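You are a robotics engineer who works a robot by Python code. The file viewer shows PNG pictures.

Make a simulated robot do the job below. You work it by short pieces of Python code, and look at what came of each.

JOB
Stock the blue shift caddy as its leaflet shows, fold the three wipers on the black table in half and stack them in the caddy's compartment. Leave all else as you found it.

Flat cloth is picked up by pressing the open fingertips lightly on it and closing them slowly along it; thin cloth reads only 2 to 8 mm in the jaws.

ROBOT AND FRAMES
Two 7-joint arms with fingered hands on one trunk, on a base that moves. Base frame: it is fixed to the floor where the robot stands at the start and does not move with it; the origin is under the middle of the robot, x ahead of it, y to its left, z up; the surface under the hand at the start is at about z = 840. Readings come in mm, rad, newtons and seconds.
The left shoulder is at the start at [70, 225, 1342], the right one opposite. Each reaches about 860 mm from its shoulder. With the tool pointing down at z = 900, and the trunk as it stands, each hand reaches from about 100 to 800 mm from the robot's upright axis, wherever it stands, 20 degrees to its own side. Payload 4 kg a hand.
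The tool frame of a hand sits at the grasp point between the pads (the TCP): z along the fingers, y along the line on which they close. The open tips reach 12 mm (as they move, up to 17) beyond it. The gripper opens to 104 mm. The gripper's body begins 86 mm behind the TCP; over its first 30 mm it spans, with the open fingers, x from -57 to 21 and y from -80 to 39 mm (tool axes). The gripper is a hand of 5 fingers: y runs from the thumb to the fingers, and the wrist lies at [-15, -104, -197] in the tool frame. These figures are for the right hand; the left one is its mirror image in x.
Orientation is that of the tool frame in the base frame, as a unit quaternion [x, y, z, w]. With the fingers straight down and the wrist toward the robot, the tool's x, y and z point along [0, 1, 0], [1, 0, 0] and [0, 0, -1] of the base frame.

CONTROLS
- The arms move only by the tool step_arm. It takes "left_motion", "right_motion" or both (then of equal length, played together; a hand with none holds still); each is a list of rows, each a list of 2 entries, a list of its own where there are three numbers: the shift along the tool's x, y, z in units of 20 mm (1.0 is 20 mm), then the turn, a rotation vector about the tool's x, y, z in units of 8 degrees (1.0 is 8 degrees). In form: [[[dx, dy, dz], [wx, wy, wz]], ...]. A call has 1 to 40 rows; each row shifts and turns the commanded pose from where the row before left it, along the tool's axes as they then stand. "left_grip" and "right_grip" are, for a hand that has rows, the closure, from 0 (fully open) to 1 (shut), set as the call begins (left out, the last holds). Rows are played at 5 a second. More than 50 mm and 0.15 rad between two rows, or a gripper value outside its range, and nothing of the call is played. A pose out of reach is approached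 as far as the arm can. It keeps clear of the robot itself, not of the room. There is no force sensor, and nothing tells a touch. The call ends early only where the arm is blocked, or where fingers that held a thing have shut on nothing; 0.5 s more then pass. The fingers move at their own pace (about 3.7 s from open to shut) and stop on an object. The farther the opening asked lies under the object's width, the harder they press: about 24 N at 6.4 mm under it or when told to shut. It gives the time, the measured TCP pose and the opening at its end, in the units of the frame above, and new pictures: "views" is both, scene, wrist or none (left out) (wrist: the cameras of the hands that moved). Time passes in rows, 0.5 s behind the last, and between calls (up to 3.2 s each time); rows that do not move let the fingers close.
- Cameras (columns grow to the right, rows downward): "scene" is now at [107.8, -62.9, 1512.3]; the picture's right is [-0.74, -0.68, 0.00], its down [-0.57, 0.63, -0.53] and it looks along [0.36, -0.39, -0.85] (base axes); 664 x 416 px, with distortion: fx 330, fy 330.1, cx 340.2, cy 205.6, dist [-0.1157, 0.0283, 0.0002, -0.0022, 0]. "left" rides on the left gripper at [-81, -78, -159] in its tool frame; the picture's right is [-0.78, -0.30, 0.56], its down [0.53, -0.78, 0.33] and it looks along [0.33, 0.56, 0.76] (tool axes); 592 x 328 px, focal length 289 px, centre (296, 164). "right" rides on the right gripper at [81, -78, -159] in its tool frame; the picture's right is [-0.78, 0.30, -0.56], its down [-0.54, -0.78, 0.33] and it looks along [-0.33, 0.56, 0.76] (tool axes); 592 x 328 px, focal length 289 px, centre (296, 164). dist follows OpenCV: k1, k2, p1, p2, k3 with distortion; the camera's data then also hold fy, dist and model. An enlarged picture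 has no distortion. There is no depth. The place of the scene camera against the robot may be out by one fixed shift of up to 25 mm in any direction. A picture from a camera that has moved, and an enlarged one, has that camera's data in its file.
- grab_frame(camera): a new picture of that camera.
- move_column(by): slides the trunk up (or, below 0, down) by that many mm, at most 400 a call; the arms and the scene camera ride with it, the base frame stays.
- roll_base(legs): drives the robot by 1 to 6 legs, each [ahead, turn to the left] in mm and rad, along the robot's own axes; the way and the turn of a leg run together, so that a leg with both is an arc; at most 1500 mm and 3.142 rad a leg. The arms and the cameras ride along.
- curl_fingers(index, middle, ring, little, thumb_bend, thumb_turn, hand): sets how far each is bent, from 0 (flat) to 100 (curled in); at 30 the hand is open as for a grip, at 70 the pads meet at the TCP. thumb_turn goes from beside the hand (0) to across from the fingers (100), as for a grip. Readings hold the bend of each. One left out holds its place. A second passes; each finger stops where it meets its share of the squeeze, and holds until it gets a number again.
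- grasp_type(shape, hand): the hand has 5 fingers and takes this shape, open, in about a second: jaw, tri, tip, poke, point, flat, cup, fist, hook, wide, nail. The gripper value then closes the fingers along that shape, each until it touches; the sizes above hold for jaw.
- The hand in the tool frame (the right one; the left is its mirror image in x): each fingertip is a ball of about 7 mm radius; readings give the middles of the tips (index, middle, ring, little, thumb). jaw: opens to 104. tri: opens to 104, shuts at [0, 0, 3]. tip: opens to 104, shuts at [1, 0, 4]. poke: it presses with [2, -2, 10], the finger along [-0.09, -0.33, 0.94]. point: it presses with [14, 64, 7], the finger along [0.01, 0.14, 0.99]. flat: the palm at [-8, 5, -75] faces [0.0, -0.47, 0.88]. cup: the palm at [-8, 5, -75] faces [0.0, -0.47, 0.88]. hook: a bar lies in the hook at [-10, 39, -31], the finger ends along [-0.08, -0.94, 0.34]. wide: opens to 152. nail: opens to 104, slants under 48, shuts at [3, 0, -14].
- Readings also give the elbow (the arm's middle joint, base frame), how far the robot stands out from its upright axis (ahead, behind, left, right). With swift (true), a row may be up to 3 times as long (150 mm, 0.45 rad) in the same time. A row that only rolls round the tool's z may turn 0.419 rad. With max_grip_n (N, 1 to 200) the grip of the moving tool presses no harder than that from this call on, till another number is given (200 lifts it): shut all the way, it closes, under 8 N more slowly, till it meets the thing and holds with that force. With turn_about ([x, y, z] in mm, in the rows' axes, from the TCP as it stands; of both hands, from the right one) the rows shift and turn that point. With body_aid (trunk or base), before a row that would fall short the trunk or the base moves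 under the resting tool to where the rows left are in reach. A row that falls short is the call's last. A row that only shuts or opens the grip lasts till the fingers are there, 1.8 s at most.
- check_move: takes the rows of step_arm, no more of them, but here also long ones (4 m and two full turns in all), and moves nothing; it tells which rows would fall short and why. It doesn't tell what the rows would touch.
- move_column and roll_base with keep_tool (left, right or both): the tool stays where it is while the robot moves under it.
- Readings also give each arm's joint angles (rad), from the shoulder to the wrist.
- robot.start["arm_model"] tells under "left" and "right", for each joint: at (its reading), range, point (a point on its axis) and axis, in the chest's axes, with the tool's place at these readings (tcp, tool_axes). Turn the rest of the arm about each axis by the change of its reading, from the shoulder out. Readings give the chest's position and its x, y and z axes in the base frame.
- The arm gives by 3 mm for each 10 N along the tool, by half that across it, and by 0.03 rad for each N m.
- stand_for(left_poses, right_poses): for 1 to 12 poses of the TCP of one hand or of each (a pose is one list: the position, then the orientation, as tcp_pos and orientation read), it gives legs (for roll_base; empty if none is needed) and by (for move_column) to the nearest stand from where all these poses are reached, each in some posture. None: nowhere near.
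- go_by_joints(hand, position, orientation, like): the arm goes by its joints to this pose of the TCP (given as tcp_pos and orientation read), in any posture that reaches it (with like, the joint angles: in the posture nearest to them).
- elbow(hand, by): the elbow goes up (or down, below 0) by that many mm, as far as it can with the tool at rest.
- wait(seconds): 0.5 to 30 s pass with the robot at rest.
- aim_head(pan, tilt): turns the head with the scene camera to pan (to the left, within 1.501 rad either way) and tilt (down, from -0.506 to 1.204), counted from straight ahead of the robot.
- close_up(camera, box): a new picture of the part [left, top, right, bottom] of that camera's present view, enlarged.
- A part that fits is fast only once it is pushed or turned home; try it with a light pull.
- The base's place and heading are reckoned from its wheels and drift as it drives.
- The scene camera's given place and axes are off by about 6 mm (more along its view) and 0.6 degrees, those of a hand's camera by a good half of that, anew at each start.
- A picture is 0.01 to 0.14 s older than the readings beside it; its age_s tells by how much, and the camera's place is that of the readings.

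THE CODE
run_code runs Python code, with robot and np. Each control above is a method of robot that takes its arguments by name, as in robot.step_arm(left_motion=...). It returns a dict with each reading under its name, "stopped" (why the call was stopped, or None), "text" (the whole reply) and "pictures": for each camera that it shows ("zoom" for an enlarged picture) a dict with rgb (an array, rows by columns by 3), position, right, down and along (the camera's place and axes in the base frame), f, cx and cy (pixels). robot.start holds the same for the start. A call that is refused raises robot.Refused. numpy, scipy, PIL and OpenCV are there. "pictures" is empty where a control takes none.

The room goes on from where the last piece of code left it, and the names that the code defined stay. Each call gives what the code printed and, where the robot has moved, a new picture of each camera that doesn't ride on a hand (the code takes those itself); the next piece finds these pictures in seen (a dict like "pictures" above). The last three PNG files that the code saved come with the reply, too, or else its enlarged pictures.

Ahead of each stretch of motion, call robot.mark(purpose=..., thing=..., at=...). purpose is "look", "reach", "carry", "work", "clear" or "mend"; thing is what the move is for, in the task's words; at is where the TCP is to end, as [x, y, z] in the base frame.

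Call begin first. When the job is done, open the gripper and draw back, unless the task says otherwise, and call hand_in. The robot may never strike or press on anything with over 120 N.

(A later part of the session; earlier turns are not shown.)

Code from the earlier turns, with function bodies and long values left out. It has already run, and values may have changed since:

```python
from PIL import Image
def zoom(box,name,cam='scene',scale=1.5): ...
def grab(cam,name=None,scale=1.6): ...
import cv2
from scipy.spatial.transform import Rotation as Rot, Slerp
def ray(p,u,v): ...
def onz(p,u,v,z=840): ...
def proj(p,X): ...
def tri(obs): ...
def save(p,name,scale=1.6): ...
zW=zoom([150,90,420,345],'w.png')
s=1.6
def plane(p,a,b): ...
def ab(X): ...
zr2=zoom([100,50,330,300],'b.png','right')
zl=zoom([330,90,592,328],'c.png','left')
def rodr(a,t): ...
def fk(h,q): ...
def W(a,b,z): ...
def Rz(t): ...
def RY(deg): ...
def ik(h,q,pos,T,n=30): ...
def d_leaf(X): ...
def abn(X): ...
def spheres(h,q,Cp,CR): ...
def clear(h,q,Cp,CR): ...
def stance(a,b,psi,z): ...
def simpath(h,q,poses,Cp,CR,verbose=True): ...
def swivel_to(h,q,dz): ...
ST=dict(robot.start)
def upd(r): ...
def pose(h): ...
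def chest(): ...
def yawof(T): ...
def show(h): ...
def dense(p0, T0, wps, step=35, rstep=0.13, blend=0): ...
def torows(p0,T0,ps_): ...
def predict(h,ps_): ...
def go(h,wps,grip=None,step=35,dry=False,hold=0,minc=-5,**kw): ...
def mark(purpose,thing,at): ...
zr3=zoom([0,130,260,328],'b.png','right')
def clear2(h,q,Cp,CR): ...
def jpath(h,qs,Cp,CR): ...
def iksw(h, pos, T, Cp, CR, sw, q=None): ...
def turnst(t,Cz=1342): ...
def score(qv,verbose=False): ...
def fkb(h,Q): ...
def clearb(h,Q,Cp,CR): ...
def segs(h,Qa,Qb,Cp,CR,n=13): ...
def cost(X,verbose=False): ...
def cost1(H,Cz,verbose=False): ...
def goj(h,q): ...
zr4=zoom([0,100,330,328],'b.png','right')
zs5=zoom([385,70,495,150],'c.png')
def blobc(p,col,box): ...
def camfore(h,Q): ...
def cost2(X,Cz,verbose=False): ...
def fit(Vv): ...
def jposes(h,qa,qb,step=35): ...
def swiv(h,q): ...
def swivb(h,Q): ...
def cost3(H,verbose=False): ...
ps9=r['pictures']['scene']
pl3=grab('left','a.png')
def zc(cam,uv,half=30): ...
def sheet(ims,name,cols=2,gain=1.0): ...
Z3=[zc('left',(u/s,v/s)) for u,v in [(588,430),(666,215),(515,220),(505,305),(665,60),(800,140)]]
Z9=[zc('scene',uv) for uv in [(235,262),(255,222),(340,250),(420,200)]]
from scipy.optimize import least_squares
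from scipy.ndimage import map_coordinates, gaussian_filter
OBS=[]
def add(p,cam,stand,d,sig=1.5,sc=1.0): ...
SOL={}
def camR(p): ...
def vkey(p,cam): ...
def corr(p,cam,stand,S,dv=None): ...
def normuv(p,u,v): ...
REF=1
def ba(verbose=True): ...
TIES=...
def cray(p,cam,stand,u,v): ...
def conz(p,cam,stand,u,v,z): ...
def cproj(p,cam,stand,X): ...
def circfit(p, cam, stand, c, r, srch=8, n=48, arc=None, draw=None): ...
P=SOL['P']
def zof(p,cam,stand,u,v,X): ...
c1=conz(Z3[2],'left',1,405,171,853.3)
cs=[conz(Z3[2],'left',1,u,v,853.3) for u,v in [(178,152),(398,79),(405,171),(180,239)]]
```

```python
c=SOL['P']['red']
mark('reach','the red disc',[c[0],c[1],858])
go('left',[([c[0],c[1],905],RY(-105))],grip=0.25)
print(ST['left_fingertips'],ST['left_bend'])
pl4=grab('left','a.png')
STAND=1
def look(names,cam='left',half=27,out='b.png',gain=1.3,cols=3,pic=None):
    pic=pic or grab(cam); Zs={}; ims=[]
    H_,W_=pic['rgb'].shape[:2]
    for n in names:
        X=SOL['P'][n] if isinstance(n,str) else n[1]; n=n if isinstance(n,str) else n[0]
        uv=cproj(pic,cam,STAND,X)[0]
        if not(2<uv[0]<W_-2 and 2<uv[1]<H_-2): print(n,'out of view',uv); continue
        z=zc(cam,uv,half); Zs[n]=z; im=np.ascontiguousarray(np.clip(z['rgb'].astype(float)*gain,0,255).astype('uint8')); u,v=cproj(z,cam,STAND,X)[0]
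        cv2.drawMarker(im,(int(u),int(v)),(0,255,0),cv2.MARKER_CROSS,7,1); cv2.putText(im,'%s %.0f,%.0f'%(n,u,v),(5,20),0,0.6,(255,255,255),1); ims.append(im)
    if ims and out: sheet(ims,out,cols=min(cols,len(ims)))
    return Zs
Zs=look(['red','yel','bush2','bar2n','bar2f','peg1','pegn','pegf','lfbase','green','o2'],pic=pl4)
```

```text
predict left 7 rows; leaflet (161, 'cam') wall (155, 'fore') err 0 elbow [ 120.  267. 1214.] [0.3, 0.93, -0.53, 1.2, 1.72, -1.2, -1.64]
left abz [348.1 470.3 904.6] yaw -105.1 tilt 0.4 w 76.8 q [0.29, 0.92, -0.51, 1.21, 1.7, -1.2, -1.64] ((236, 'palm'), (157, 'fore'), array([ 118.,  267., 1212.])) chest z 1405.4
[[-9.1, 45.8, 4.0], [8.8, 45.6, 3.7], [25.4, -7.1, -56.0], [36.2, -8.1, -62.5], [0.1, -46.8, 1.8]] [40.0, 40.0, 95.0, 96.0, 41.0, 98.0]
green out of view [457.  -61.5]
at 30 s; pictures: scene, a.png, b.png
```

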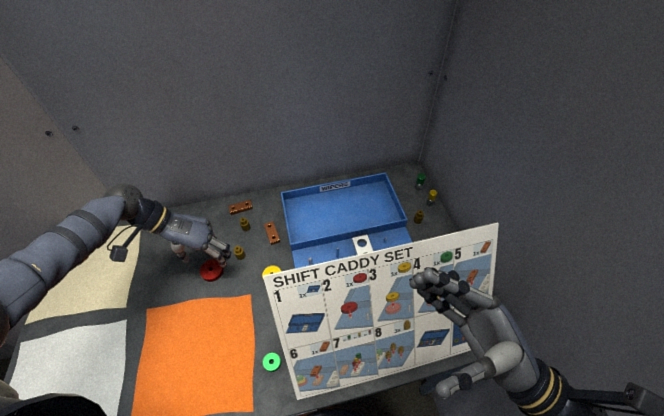

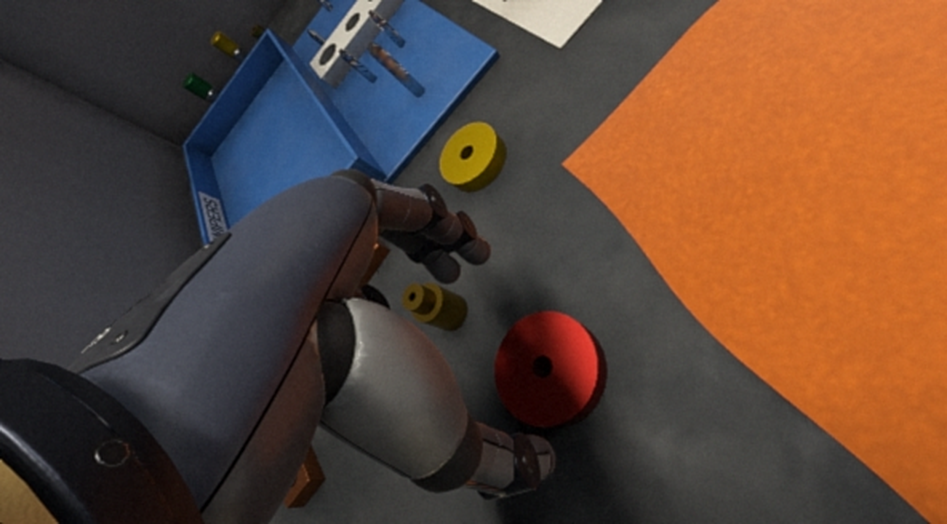

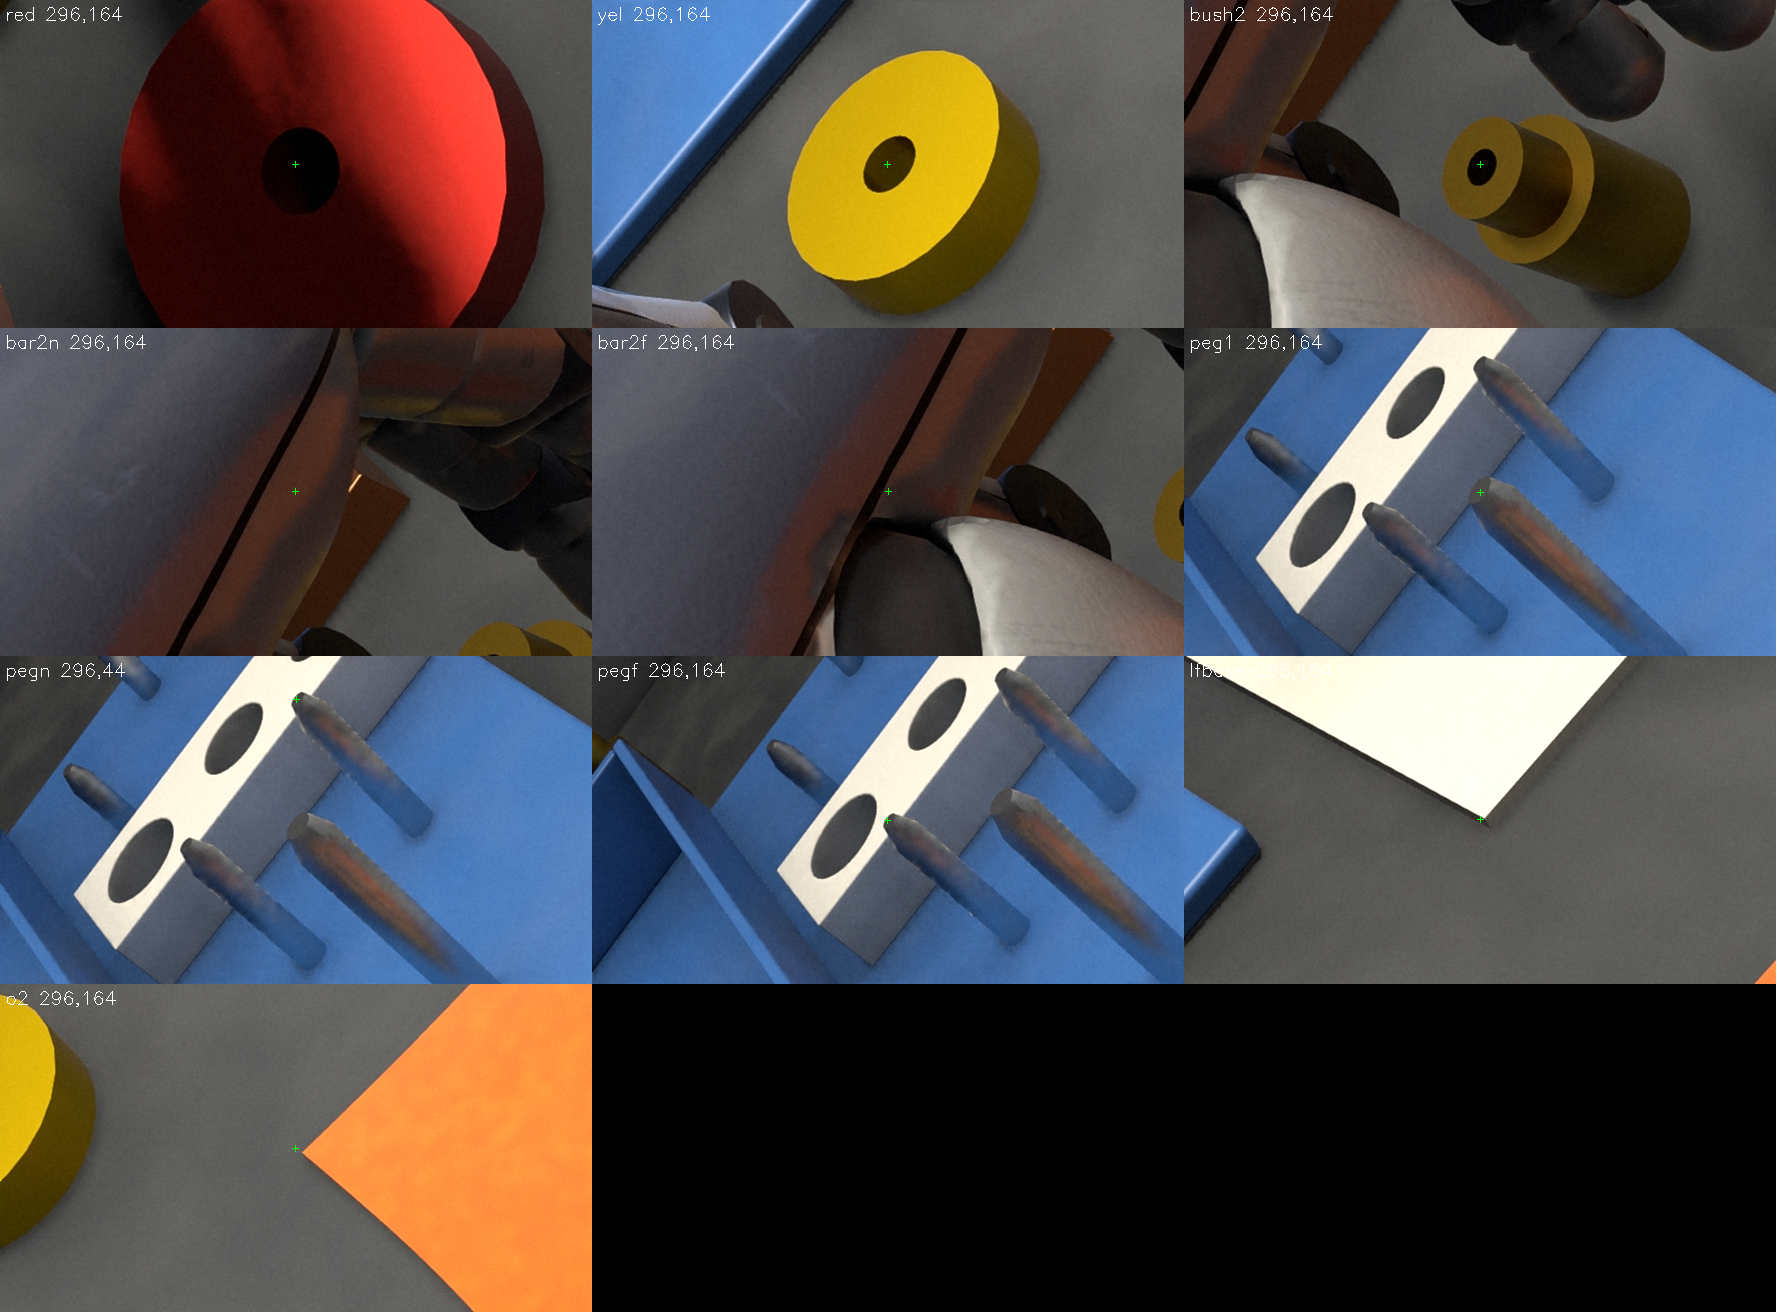

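```python
def addfit(Zs,n,r,srch=8,cam='left',sig=1.0):
    c,r2,e=circfit(Zs[n],cam,STAND,SOL['P'][n],r,srch); uv=cproj(Zs[n],cam,STAND,c)[0]
    print(n,'d %.1f'%(2*r2),c-SOL['P'][n],'e %.2f'%e,uv)
    if e<0.2 and abs(r2-r)<0.6: OBS.append((Zs[n],cam,STAND,n,uv[0],uv[1],sig))
addfit(Zs,'red',5.6,12); addfit(Zs,'yel',5.6); addfit(Zs,'bush2',2.75,6)
add(Zs['peg1'],'left',1,dict(peg1=(295.5,162),pegf=(184,181),pegn=(296,34.5),holeG=(139,196),holeY=(231.5,74),bpf=(66,106)))
add(Zs['lfbase'],'left',1,dict(lfbase=(300,162))); add(Zs['o2'],'left',1,dict(o2=(302,168)))
ba(False); print({n:ab(SOL['P'][n]) for n in ('red','peg1','yel')})
zp=zc('left',(150,35),40); Image.fromarray(np.clip(zp['rgb']*1.8,0,255).astype('uint8')).resize((1184,656)).save('c.png')
c=SOL['P']['red']
go('left',[([c[0],c[1],870],RY(-105)),([c[0],c[1],852.5],RY(-105),10)])
r=upd(robot.step_arm(left_motion=[[[0,0,0],[0,0,0]]],left_grip=1.0,max_grip_n=12)); show('left')
print(ST['left_fingertips'],ST['left_bend'])
pg=grab('left','a.png')
```

```text
red d 11.4 [0.5 1.  0. ] e 0.03 [299.7 171. ]
yel d 11.2 [-0.   0.3  0. ] e 0.01 [297.2 164.2]
bush2 d 5.6 [0.3 0.7 0. ] e 0.01 [297.9 167.4]
rms 0.2950951893909363 0.4546546197032521 [('left', 1, 'cML', np.float64(2.2)), ('left', 1, 'cBL', np.float64(1.4)), ('scene', 0, 'bush2', np.float64(1.1)), ('right', 0, 'cBR', np.float64(1.0)), ('scene', 0, 'cMR', np.float64(1.0))]
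cam {'left': array([-3.2,  1.4,  0.4, -2.5,  0.8, -0.3]), 'right': array([-1.1,  0.6, -0.8, -4.9, -3.1, -2.6]), 'scene': array([ 5.7,  6.3,  1.1, -4. ,  2.2,  3.8])} sd left [1.9 1.6 2.2 3.7 2.9 3.5] stand {1: array([0., 0., 0.]), 0: array([-0.9,  1.1,  6.7])}
{'red': array([349.4, 470. , 853.5]), 'peg1': array([291.3, 713.9, 903.8]), 'yel': array([299.8, 616.8, 853.6])}
predict left 3 rows; leaflet (244, 'fore') wall (154, 'fore') err 0 elbow [ 123.  298. 1189.] [0.34, 0.81, -0.54, 0.99, 1.68, -1.19, -1.79]
left abz [348.9 470.5 852.4] yaw -105.1 tilt 0.5 w 76.8 q [0.34, 0.8, -0.53, 0.98, 1.68, -1.2, -1.79] ((244, 'fore'), (153, 'fore'), array([ 124.,  299., 1188.])) chest z 1405.4
left abz [349.2 470.4 852.3] yaw -105.1 tilt 0.5 w 46.9 q [0.34, 0.8, -0.53, 0.98, 1.68, -1.2, -1.79] ((244, 'fore'), (153, 'fore'), array([ 124.,  299., 1188.])) chest z 1405.4
[[-8.9, 28.6, 3.7], [8.9, 29.7, 4.6], [25.1, -7.1, -61.7], [35.5, -8.1, -66.8], [-0.1, -33.9, 3.3]] [53.0, 54.0, 99.0, 100.0, 52.0, 100.0]
at 33 s; pictures: scene, c.png, a.png
```

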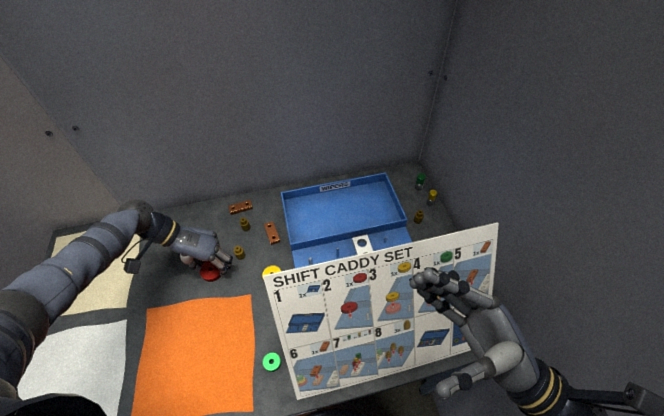

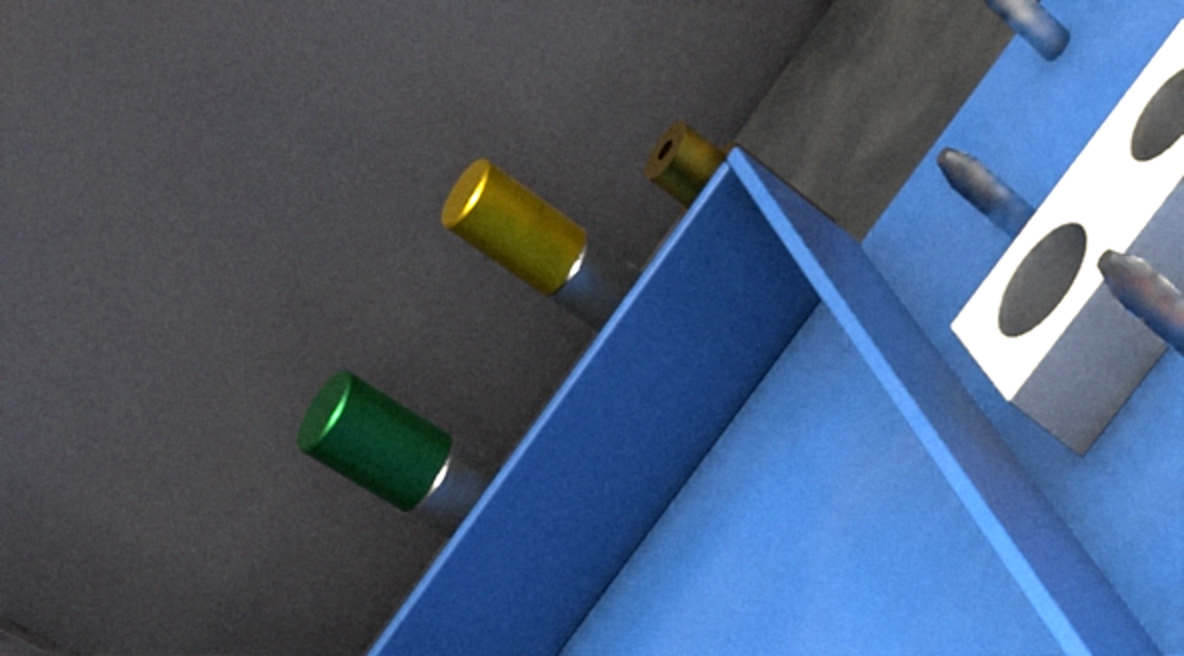

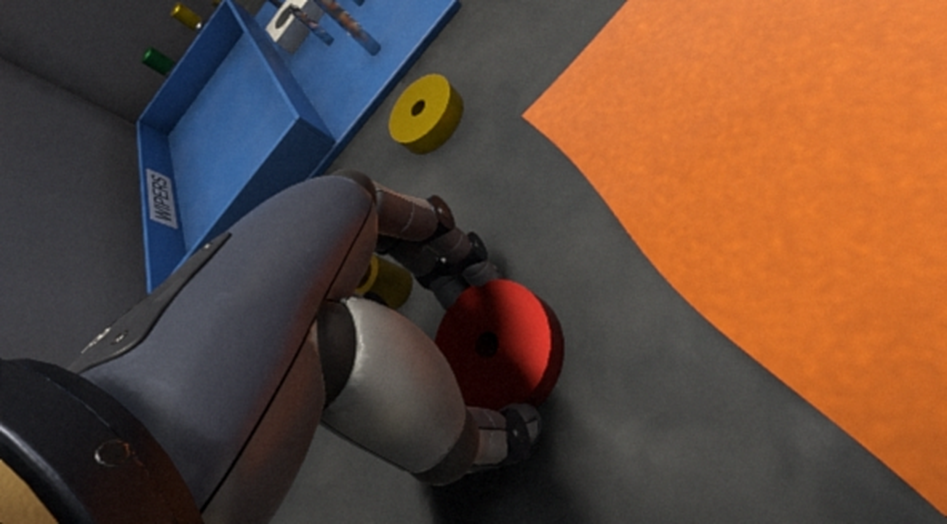

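```python
def intool(h,X):
    p,T=pose(h); return T.T@(np.array(X)-p)
def fromtool(h,x):
    p,T=pose(h); return p+T@np.array(x)
c0=fromtool('left',[0,-1.8,0]); c0[2]=853.5
Zs=look([('red',c0)],half=40,out='b.png',gain=1.8)
c,r2,e=circfit(Zs['red'],'left',1,c0,5.6,14); print(2*r2,e,intool('left',c),c-SOL['P']['red'])
c2,r2,e=circfit(Zs['red'],'left',1,c,28.1,8); print(2*r2,e,c2-c)
held=intool('left',c)
pk=SOL['P']['peg1']; Tp=RY(-108)
tgt=pk+[0,0,13.5+8]-Tp@held
mark('carry','the red disc onto the long peg',pk*[1,1,0]+[0,0,860])
p0,T0=pose('left')
go('left',[(p0+[0,0,25],T0,13),(W(335,500,915),T0),(W(300,650,932),Tp),(tgt,Tp,20)])
ph=grab('left','a.png')
Zs=look([('red',fromtool('left',held)),'peg1','pegn','pegf','holeG','holeY','holeR','bpf','bpn','bpr'],pic=ph,out='c.png',gain=1.5)
```

```text
11.455823252607464 0.0436717908472648 [ 0.2  0.1 -1.2] [-0.2 -0.5  0. ]
56.39620611528008 0.05963965774006752 [0.  0.2 0. ]
predict left 13 rows; leaflet (47, 'cam') wall (153, 'fore') err 0 elbow [ 147.  377. 1164.] [0.5, 0.58, -0.75, 1.42, 1.32, -1.13, -1.09]
left abz [292.2 713.9 923. ] yaw -107.8 tilt 0.3 w 46.7 q [0.5, 0.58, -0.75, 1.41, 1.31, -1.13, -1.09] ((48, 'cam'), (206, 'fore'), array([ 147.,  378., 1164.])) chest z 1405.5
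at 36 s; pictures: scene, b.png, a.png, c.png
```

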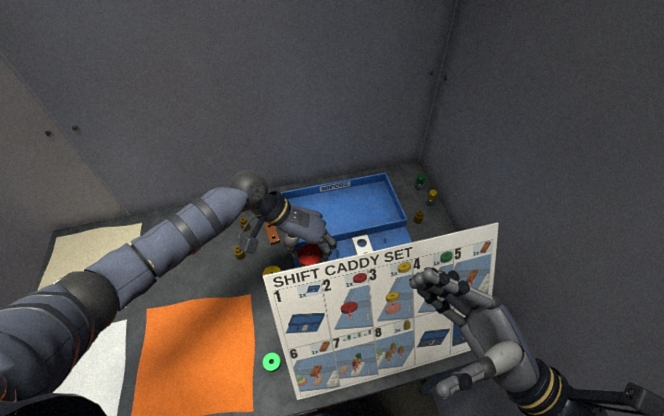

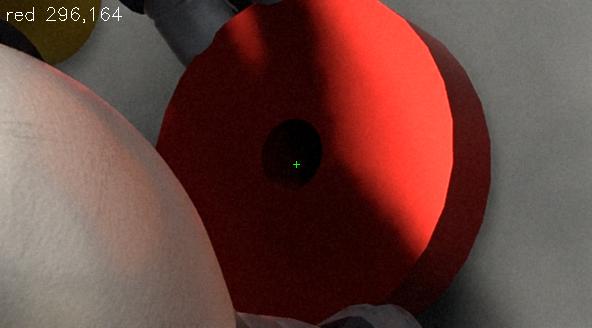

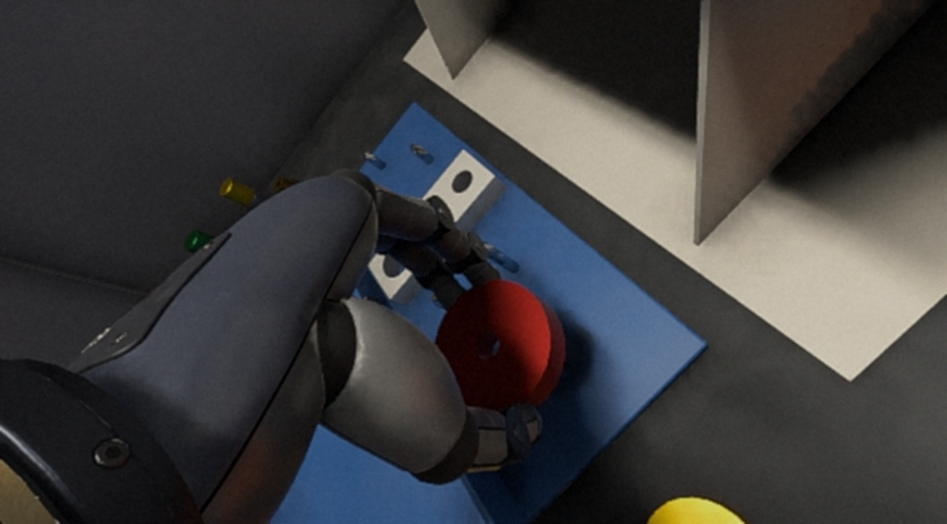

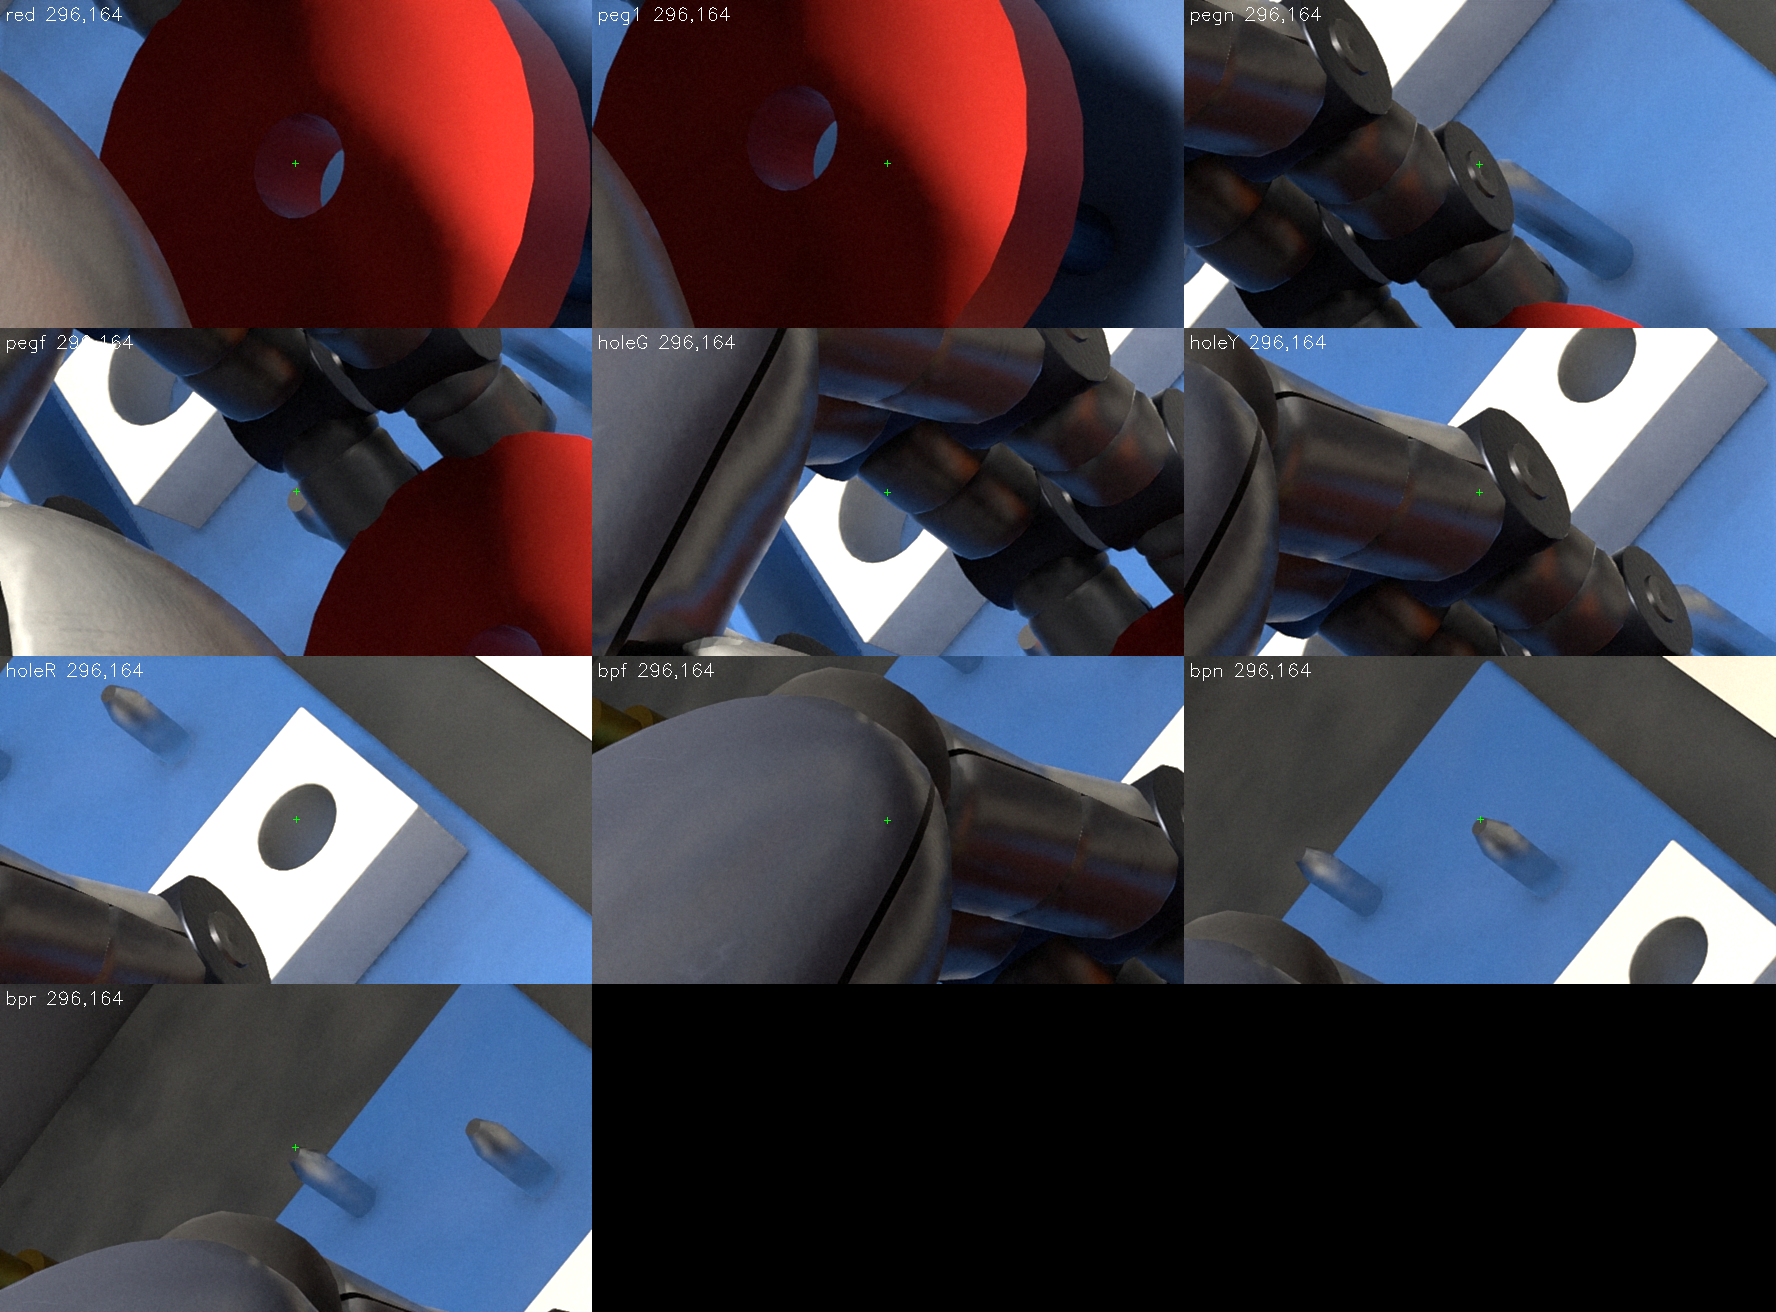

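```python
addfit(Zs,'holeR',9.5,10)
add(Zs['bpn'],'left',1,dict(bpn=(295.5,170.5))); add(Zs['bpr'],'left',1,dict(bpr=(296.5,173.5)),2); add(Zs['pegf'],'left',1,dict(pegf=(296.5,173)),2)
add(zp,'left',1,dict(plugG=(324,413),plugY=(466,194),bush3=(666,150)),1.5,2)
zy=look(['yel','lfbase'],pic=ph,out=None)
add(ph,'left',1,dict(lfbase=(850,380.5)),0.6,1.6)
old=SOL['P']['peg1'].copy(); ba(False); print(SOL['P']['peg1']-old, {n:ab(SOL['P'][n]) for n in ('peg1','plugG','plugY','bush3')})
c,r2,e=circfit(Zs['red'],'left',1,fromtool('left',held),5.6,8); print(2*r2,e,intool('left',c),'hole - peg',c-SOL['P']['peg1'])
z=Zs['peg1']; im=np.ascontiguousarray(np.clip((z['rgb']/255.)**0.6*400,0,255).astype('uint8')); im=cv2.resize(im,None,fx=2,fy=2,interpolation=cv2.INTER_CUBIC)
th=np.linspace(0,6.28,24); f0=SOL['P']['peg1']*[1,1,0]+[0,0,846.5]
for u,v in cproj(z,'left',1,f0+5*np.c_[np.cos(th),np.sin(th),0*th]): cv2.circle(im,(int(2*u),int(2*v)),1,(0,255,0),-1)
Image.fromarray(im).save('a.png')
for n,uv in dict(gus1=(697,244),gus2=(453,78),baseR=(403,61),cFL=(707,346),cFR=(414,102)).items(): print(n,ab(conz(ph,'left',1,uv[0]/1.6,uv[1]/1.6,843 if n[0]!='c' else 846)))
zz=zoom([200,0,592,200],'b.png','left')
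```

```text
holeR d 17.2 [1.3 1.  0. ] e 0.05 [296.7 171. ]
yel out of view [438.4 350.7]
rms 0.2976055668907497 0.4695439944711406 [('left', 1, 'cML', np.float64(2.2)), ('left', 1, 'cBL', np.float64(1.5)), ('scene', 0, 'bush2', np.float64(1.1)), ('scene', 0, 'cMR', np.float64(1.1)), ('right', 0, 'cBR', np.float64(1.1))]
cam {'left': array([-3.8,  1.3,  0.4, -2.5,  0.1, -0.9]), 'right': array([-1.6, -0.4, -0.2, -3.8, -3.5, -3.4]), 'scene': array([ 5.9,  6.9,  2.7, -2.4,  1.2,  2.7])} sd left [1.8 1.3 2.1 2.4 2.3 2.5] stand {1: array([0., 0., 0.]), 0: array([-0.8,  0. ,  7.6])}
[0.8 0.1 0.8] {'peg1': array([292.1, 713.5, 904.6]), 'plugG': array([ 482.4, 1074.7,  891.7]), 'plugY': array([ 417.1, 1082.6,  891.7]), 'bush3': array([ 371. , 1026.6,  878.5])}
11.633180856586911 0.030842479299982628 [ 0.7  0.3 -1.2] hole - peg [ 0.4 -1.1 19.6]
gus1 [197.  711.9 843. ]
gus2 [195.7 966.  843. ]
baseR [ 208.5 1047.4  843. ]
cFL [233.5 673.8 846. ]
cFR [232.2 985.1 846. ]
at 36 s; pictures: a.png, b.png
```

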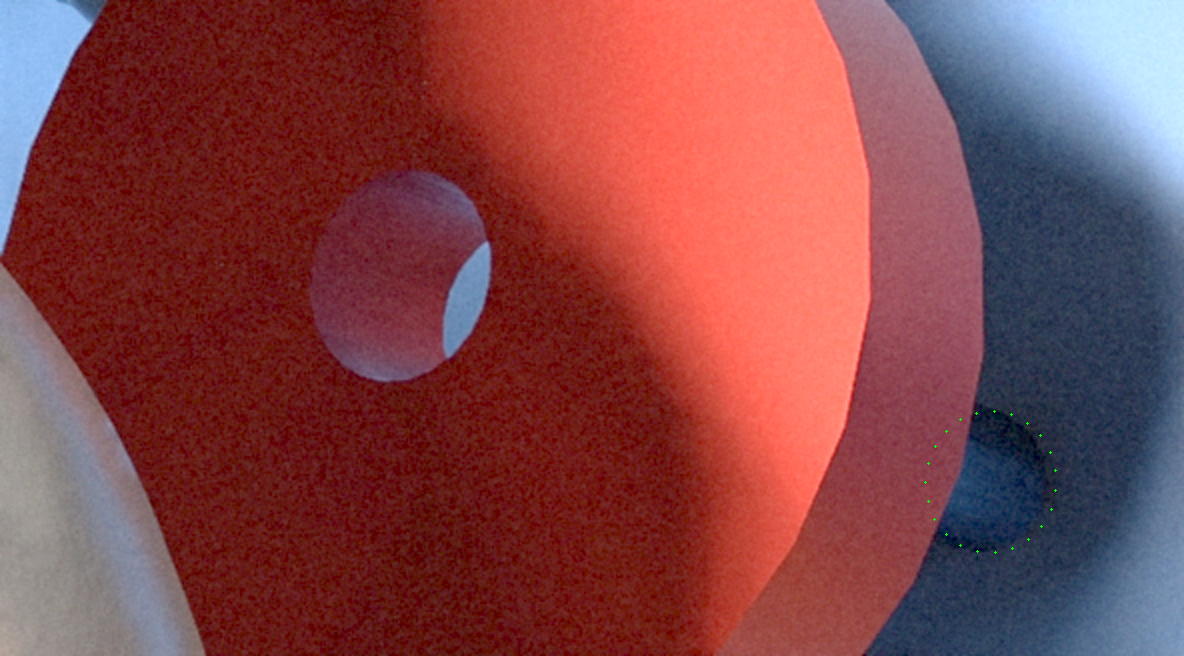

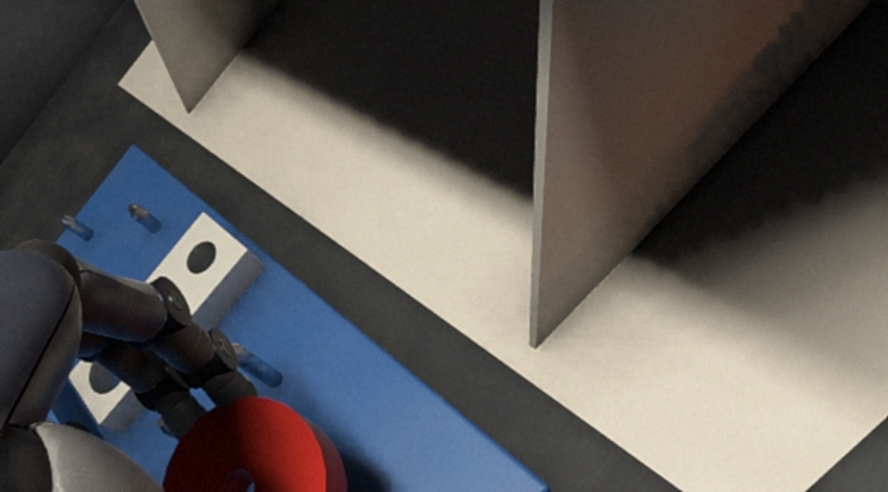

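```python
hz=-(SOL['P']['red'][2]-852.3); print(hz)
c,r2,e=circfit(Zs['red'],'left',1,fromtool('left',[0.3,0.1,hz]),5.6,8); held=intool('left',c); print(held,2*r2)
pk=SOL['P']['peg1']; Tp=RY(-108)
t1=pk+[0,0,13.5+2]-Tp@held; t2=pk+[0,0,-4]-Tp@held
go('left',[(t1,Tp,5),(t2,Tp,5)])
Zs=look(['peg1'],out='a.png',gain=1.6,half=40)
c,r2,e=circfit(Zs['peg1'],'left',1,fromtool('left',held),28.1,10); print(2*r2,e,intool('left',c))
```

```text
-2.0789647393378345
[ 0.3 -0.1 -2.1] 11.570986388464378
predict left 6 rows; leaflet (48, 'cam') wall (207, 'fore') err 0 elbow [ 142.  386. 1157.] [0.49, 0.55, -0.76, 1.34, 1.32, -1.1, -1.16]
left abz [291.7 713.5 898.3] yaw -107.8 tilt 0.3 w 46.7 q [0.49, 0.55, -0.76, 1.34, 1.31, -1.1, -1.15] ((57, 'cam'), (207, 'fore'), array([ 142.,  386., 1157.])) chest z 1405.5
55.67049623670901 0.11587659483962298 [ 0.4 -0.  -2.1]
at 38 s; pictures: scene, a.png
```

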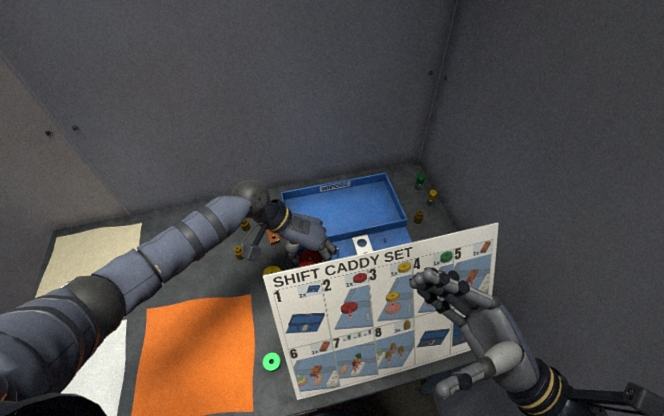

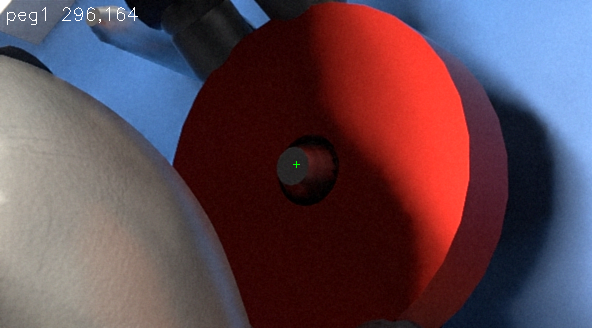

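```python
addfit(Zs,'peg1',3.0,6)
p0,T0=pose('left')
go('left',[(np.r_[t2[:2],866],Tp,12),(np.r_[t2[:2],859.2],Tp,4)])
def grip(h,val,n=1,**kw):
    r=upd(robot.step_arm(**{h+'_motion':[[[0,0,0],[0,0,0]]]*n,h+'_grip':val},**kw)); print('grip',ST[h+'_gripper_width'],ST[h+'_fingertips']); return r
mark('clear','the red disc',np.r_[t2[:2],925])
grip('left',0.35)
c=SOL['P']['yel']
mark('reach','the yellow disc',[c[0],c[1],852.5])
go('left',[(np.r_[t2[:2],922],Tp,25),(W(296,660,922),Tp),([c[0],c[1],890],Tp)])
ph=grab('left','a.png')
Zs=look(['yel','peg1','pegn','pegf','holeG','holeY','holeR','bpf','bpn','bpr','lfbase'],pic=ph,out='c.png',gain=1.5)
```

```text
peg1 d 6.0 [ 0.5 -0.4  0. ] e 0.04 [292.5 166. ]
predict left 5 rows; leaflet (62, 'cam') wall (207, 'fore') err 0 elbow [ 136.  401. 1148.] [0.48, 0.49, -0.76, 1.2, 1.33, -1.05, -1.27]
left abz [291.5 714.3 860. ] yaw -108.2 tilt 0.3 w 46.7 q [0.48, 0.49, -0.76, 1.2, 1.34, -1.05, -1.28] ((75, 'fore'), (206, 'fore'), array([ 136.,  402., 1148.])) chest z 1405.5
grip 70.1 [[-9.5, 39.5, 3.8], [8.7, 46.4, 3.9], [24.5, -7.4, -56.4], [37.2, -8.3, -63.0], [-0.2, -42.0, 2.9]]
predict left 7 rows; leaflet (48, 'cam') wall (198, 'fore') err 0 elbow [ 125.  322. 1173.] [0.37, 0.73, -0.66, 1.38, 1.46, -1.1, -1.33]
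left abz [301.  615.9 890. ] yaw -108.2 tilt 0.1 w 67.6 q [0.38, 0.74, -0.68, 1.37, 1.48, -1.1, -1.34] ((126, 'cam'), (197, 'fore'), array([ 127.,  321., 1176.])) chest z 1405.7
at 42 s; pictures: scene, a.png, c.png
```

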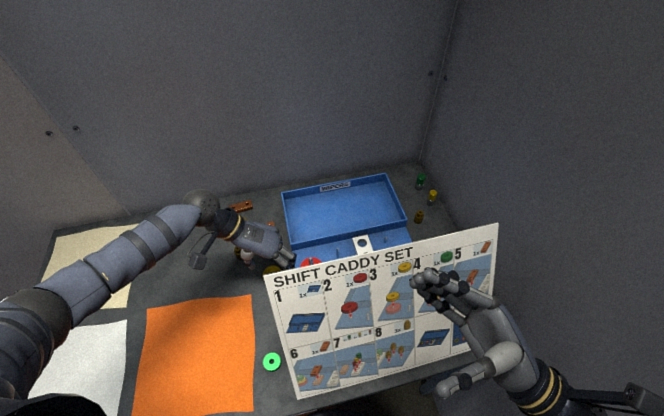

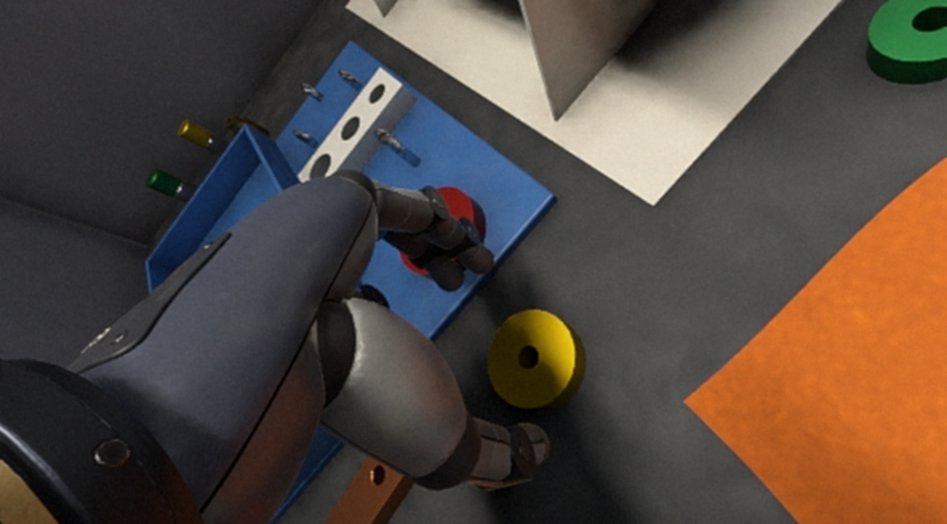

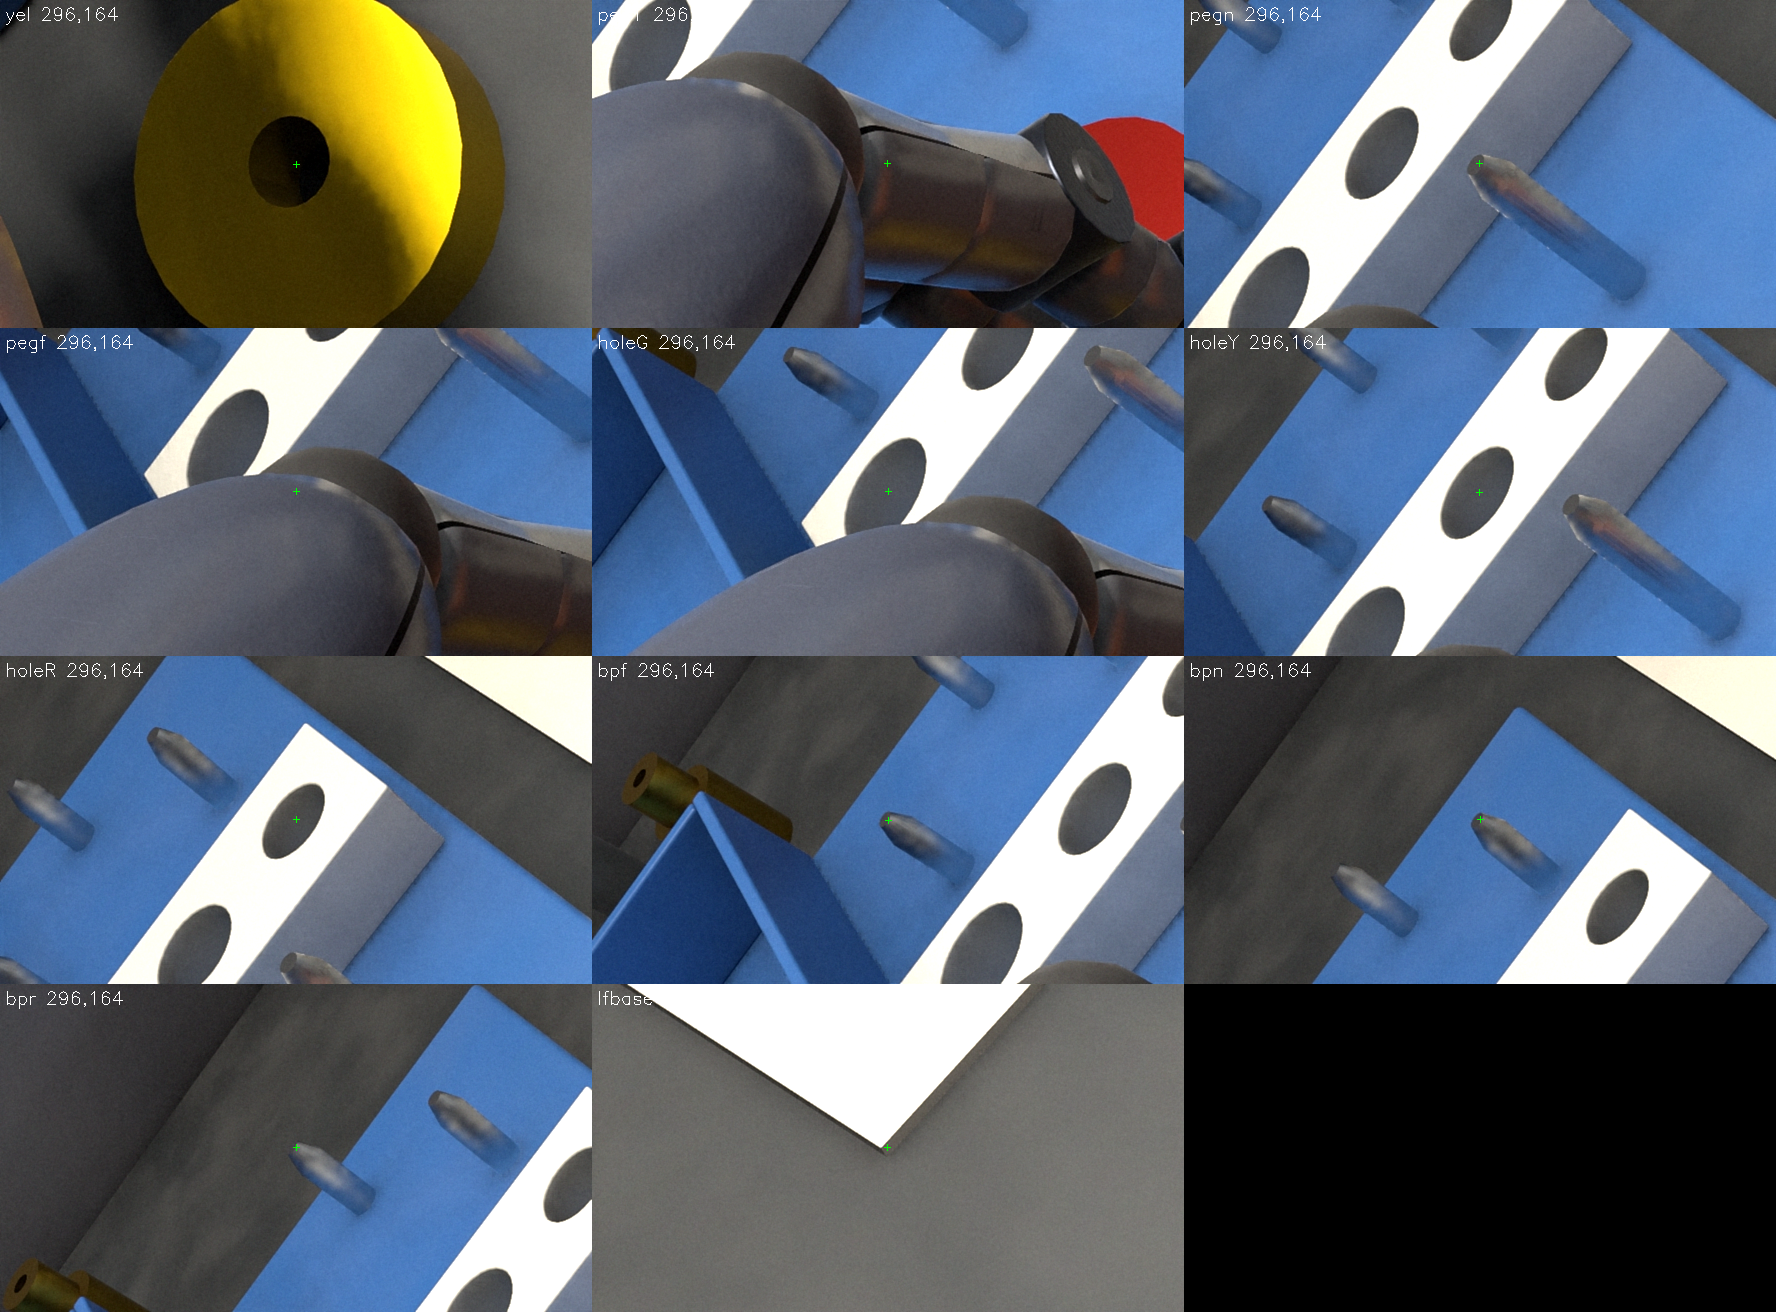

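```python
addfit(Zs,'yel',5.6,12); addfit(Zs,'holeR',8.6,8); addfit(Zs,'holeY',10,10)
add(Zs['pegn'],'left',1,dict(pegn=(292,165.5))); add(Zs['bpf'],'left',1,dict(bpf=(294,163.5),bush3=(47.5,122))); add(Zs['bpn'],'left',1,dict(bpn=(294,165.5))); add(Zs['bpr'],'left',1,dict(bpr=(294,164.5)),2); add(Zs['lfbase'],'left',1,dict(lfbase=(290,164)))
zg=zc('left',(565,25),27); c=conz(ph,'left',1,931/1.6,18/1.6,853.8); c,r2,e=circfit(zg,'left',1,c,5.6,12); print('green',ab(c),2*r2,e); uv=cproj(zg,'left',1,c)[0]; add(zg,'left',1,dict(green=uv))
print('green outer',circfit(zg,'left',1,c,18.5,12))
TIES+=[('green','yel'),('red','yel'),('plugG','plugY')]
ba(False); print({n:ab(SOL['P'][n]) for n in ('peg1','yel','green','pegn','pegf')})
def pickdisc(name,R,Tp,z=852.5,force=12):
    c=SOL['P'][name]
    go('left',[([c[0],c[1],868],Tp),([c[0],c[1],z],Tp,8)])
    grip('left',1.0,max_grip_n=force)
    c0=fromtool('left',[0,0,0]); c0[2]=c[2]
    Zs=look([(name,c0)],half=36,out='b.png',gain=1.5)
    ch,r2,e=circfit(Zs[name],'left',STAND,c0,5.65,16); print('hole',2*r2,e,intool('left',ch))
    c2,r2,e=circfit(Zs[name],'left',STAND,ch,R,8); print('rim',2*r2,e,c2-ch)
    return intool('left',ch)
held=pickdisc('yel',23.2,Tp)
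pk=SOL['P']['peg1']; tgt=pk+[0,0,13.5+5]-Tp@held
mark('carry','the yellow disc onto the long peg',pk*[1,1,0]+[0,0,874])
p0,T0=pose('left')
go('left',[(p0+[0,0,25],T0,13),(W(297,650,926),Tp),(W(293,700,926),Tp),(tgt,Tp,15)])
Zs=look([('yel',fromtool('left',held))],out='c.png',half=45,gain=1.5)
c,r2,e=circfit(Zs['yel'],'left',1,fromtool('left',held),5.65,8); print(2*r2,e,intool('left',c),'hole - peg',c-pk)
```

```text
yel d 11.3 [ 0.2 -1.1  0. ] e 0.02 [288.4 161.5]
holeR d 16.9 [ 0.4 -0.7  0. ] e 0.08 [293.2 165.2]
holeY d 21.0 [ 0.3 -0.9  0. ] e 0.09 [292.8 164.8]
green [ 99.  589.9 853.8] 11.337694028759469 0.02466083216046311
green outer (array([361.3, -76.2, 853.8]), np.float64(18.08945882649331), np.float64(0.021218583238015398))
rms 0.2991789051185876 0.4743477379611216 [('left', 1, 'cML', np.float64(2.2)), ('left', 1, 'cBL', np.float64(1.6)), ('scene', 0, 'bush2', np.float64(1.1)), ('scene', 0, 'cMR', np.float64(1.1)), ('right', 0, 'cBR', np.float64(1.1))]
cam {'left': array([-3.3,  0.9,  0.4, -3.3, -0.8, -1.5]), 'right': array([-1.5, -0.6, -0. , -3.9, -3.2, -3.7]), 'scene': array([ 6.6,  7.3,  2.5, -1.8,  0.6,  1.7])} sd left [1.7 1.2 2.1 2.1 1.9 2.1] stand {1: array([0., 0., 0.]), 0: array([-1.3, -0.3,  8.2])}
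{'peg1': array([292.1, 713.8, 904.6]), 'yel': array([300.3, 617.2, 854.2]), 'green': array([ 98.9, 589.4, 854.3]), 'pegn': array([271.9, 783.7, 888.6]), 'pegf': array([312.1, 783.6, 888.6])}
predict left 3 rows; leaflet (132, 'cam') wall (198, 'fore') err 0 elbow [ 123.  339. 1162.] [0.37, 0.67, -0.69, 1.24, 1.48, -1.06, -1.44]
left abz [300.1 617.9 852.6] yaw -107.8 tilt 0.0 w 67.6 q [0.37, 0.67, -0.69, 1.24, 1.47, -1.06, -1.43] ((135, 'cam'), (199, 'fore'), array([ 122.,  339., 1162.])) chest z 1405.7
grip 38.2 [[-9.0, 25.0, 4.1], [7.9, 25.5, 4.2], [25.4, -6.8, -60.2], [35.7, -8.7, -65.6], [-0.4, -28.2, 2.5]]
hole 11.386837484095327 0.029795865177551395 [ 0.1  0.5 -2.1]
rim 46.08123502213949 0.09619114775102133 [-0.1  0.   0. ]
predict left 7 rows; leaflet (49, 'cam') wall (199, 'fore') err 0 elbow [ 148.  378. 1165.] [0.51, 0.58, -0.76, 1.4, 1.33, -1.12, -1.1]
left abz [291.7 713.2 921.6] yaw -108.2 tilt 0.3 w 38.0 q [0.5, 0.58, -0.75, 1.4, 1.33, -1.13, -1.11] ((50, 'cam'), (206, 'fore'), array([ 146.,  378., 1164.])) chest z 1405.7
11.675060181037663 0.046797363914330425 [ 0.   0.  -2.1] hole - peg [-0.1  0.6 19.2]
at 47 s; pictures: scene, b.png, c.png
```

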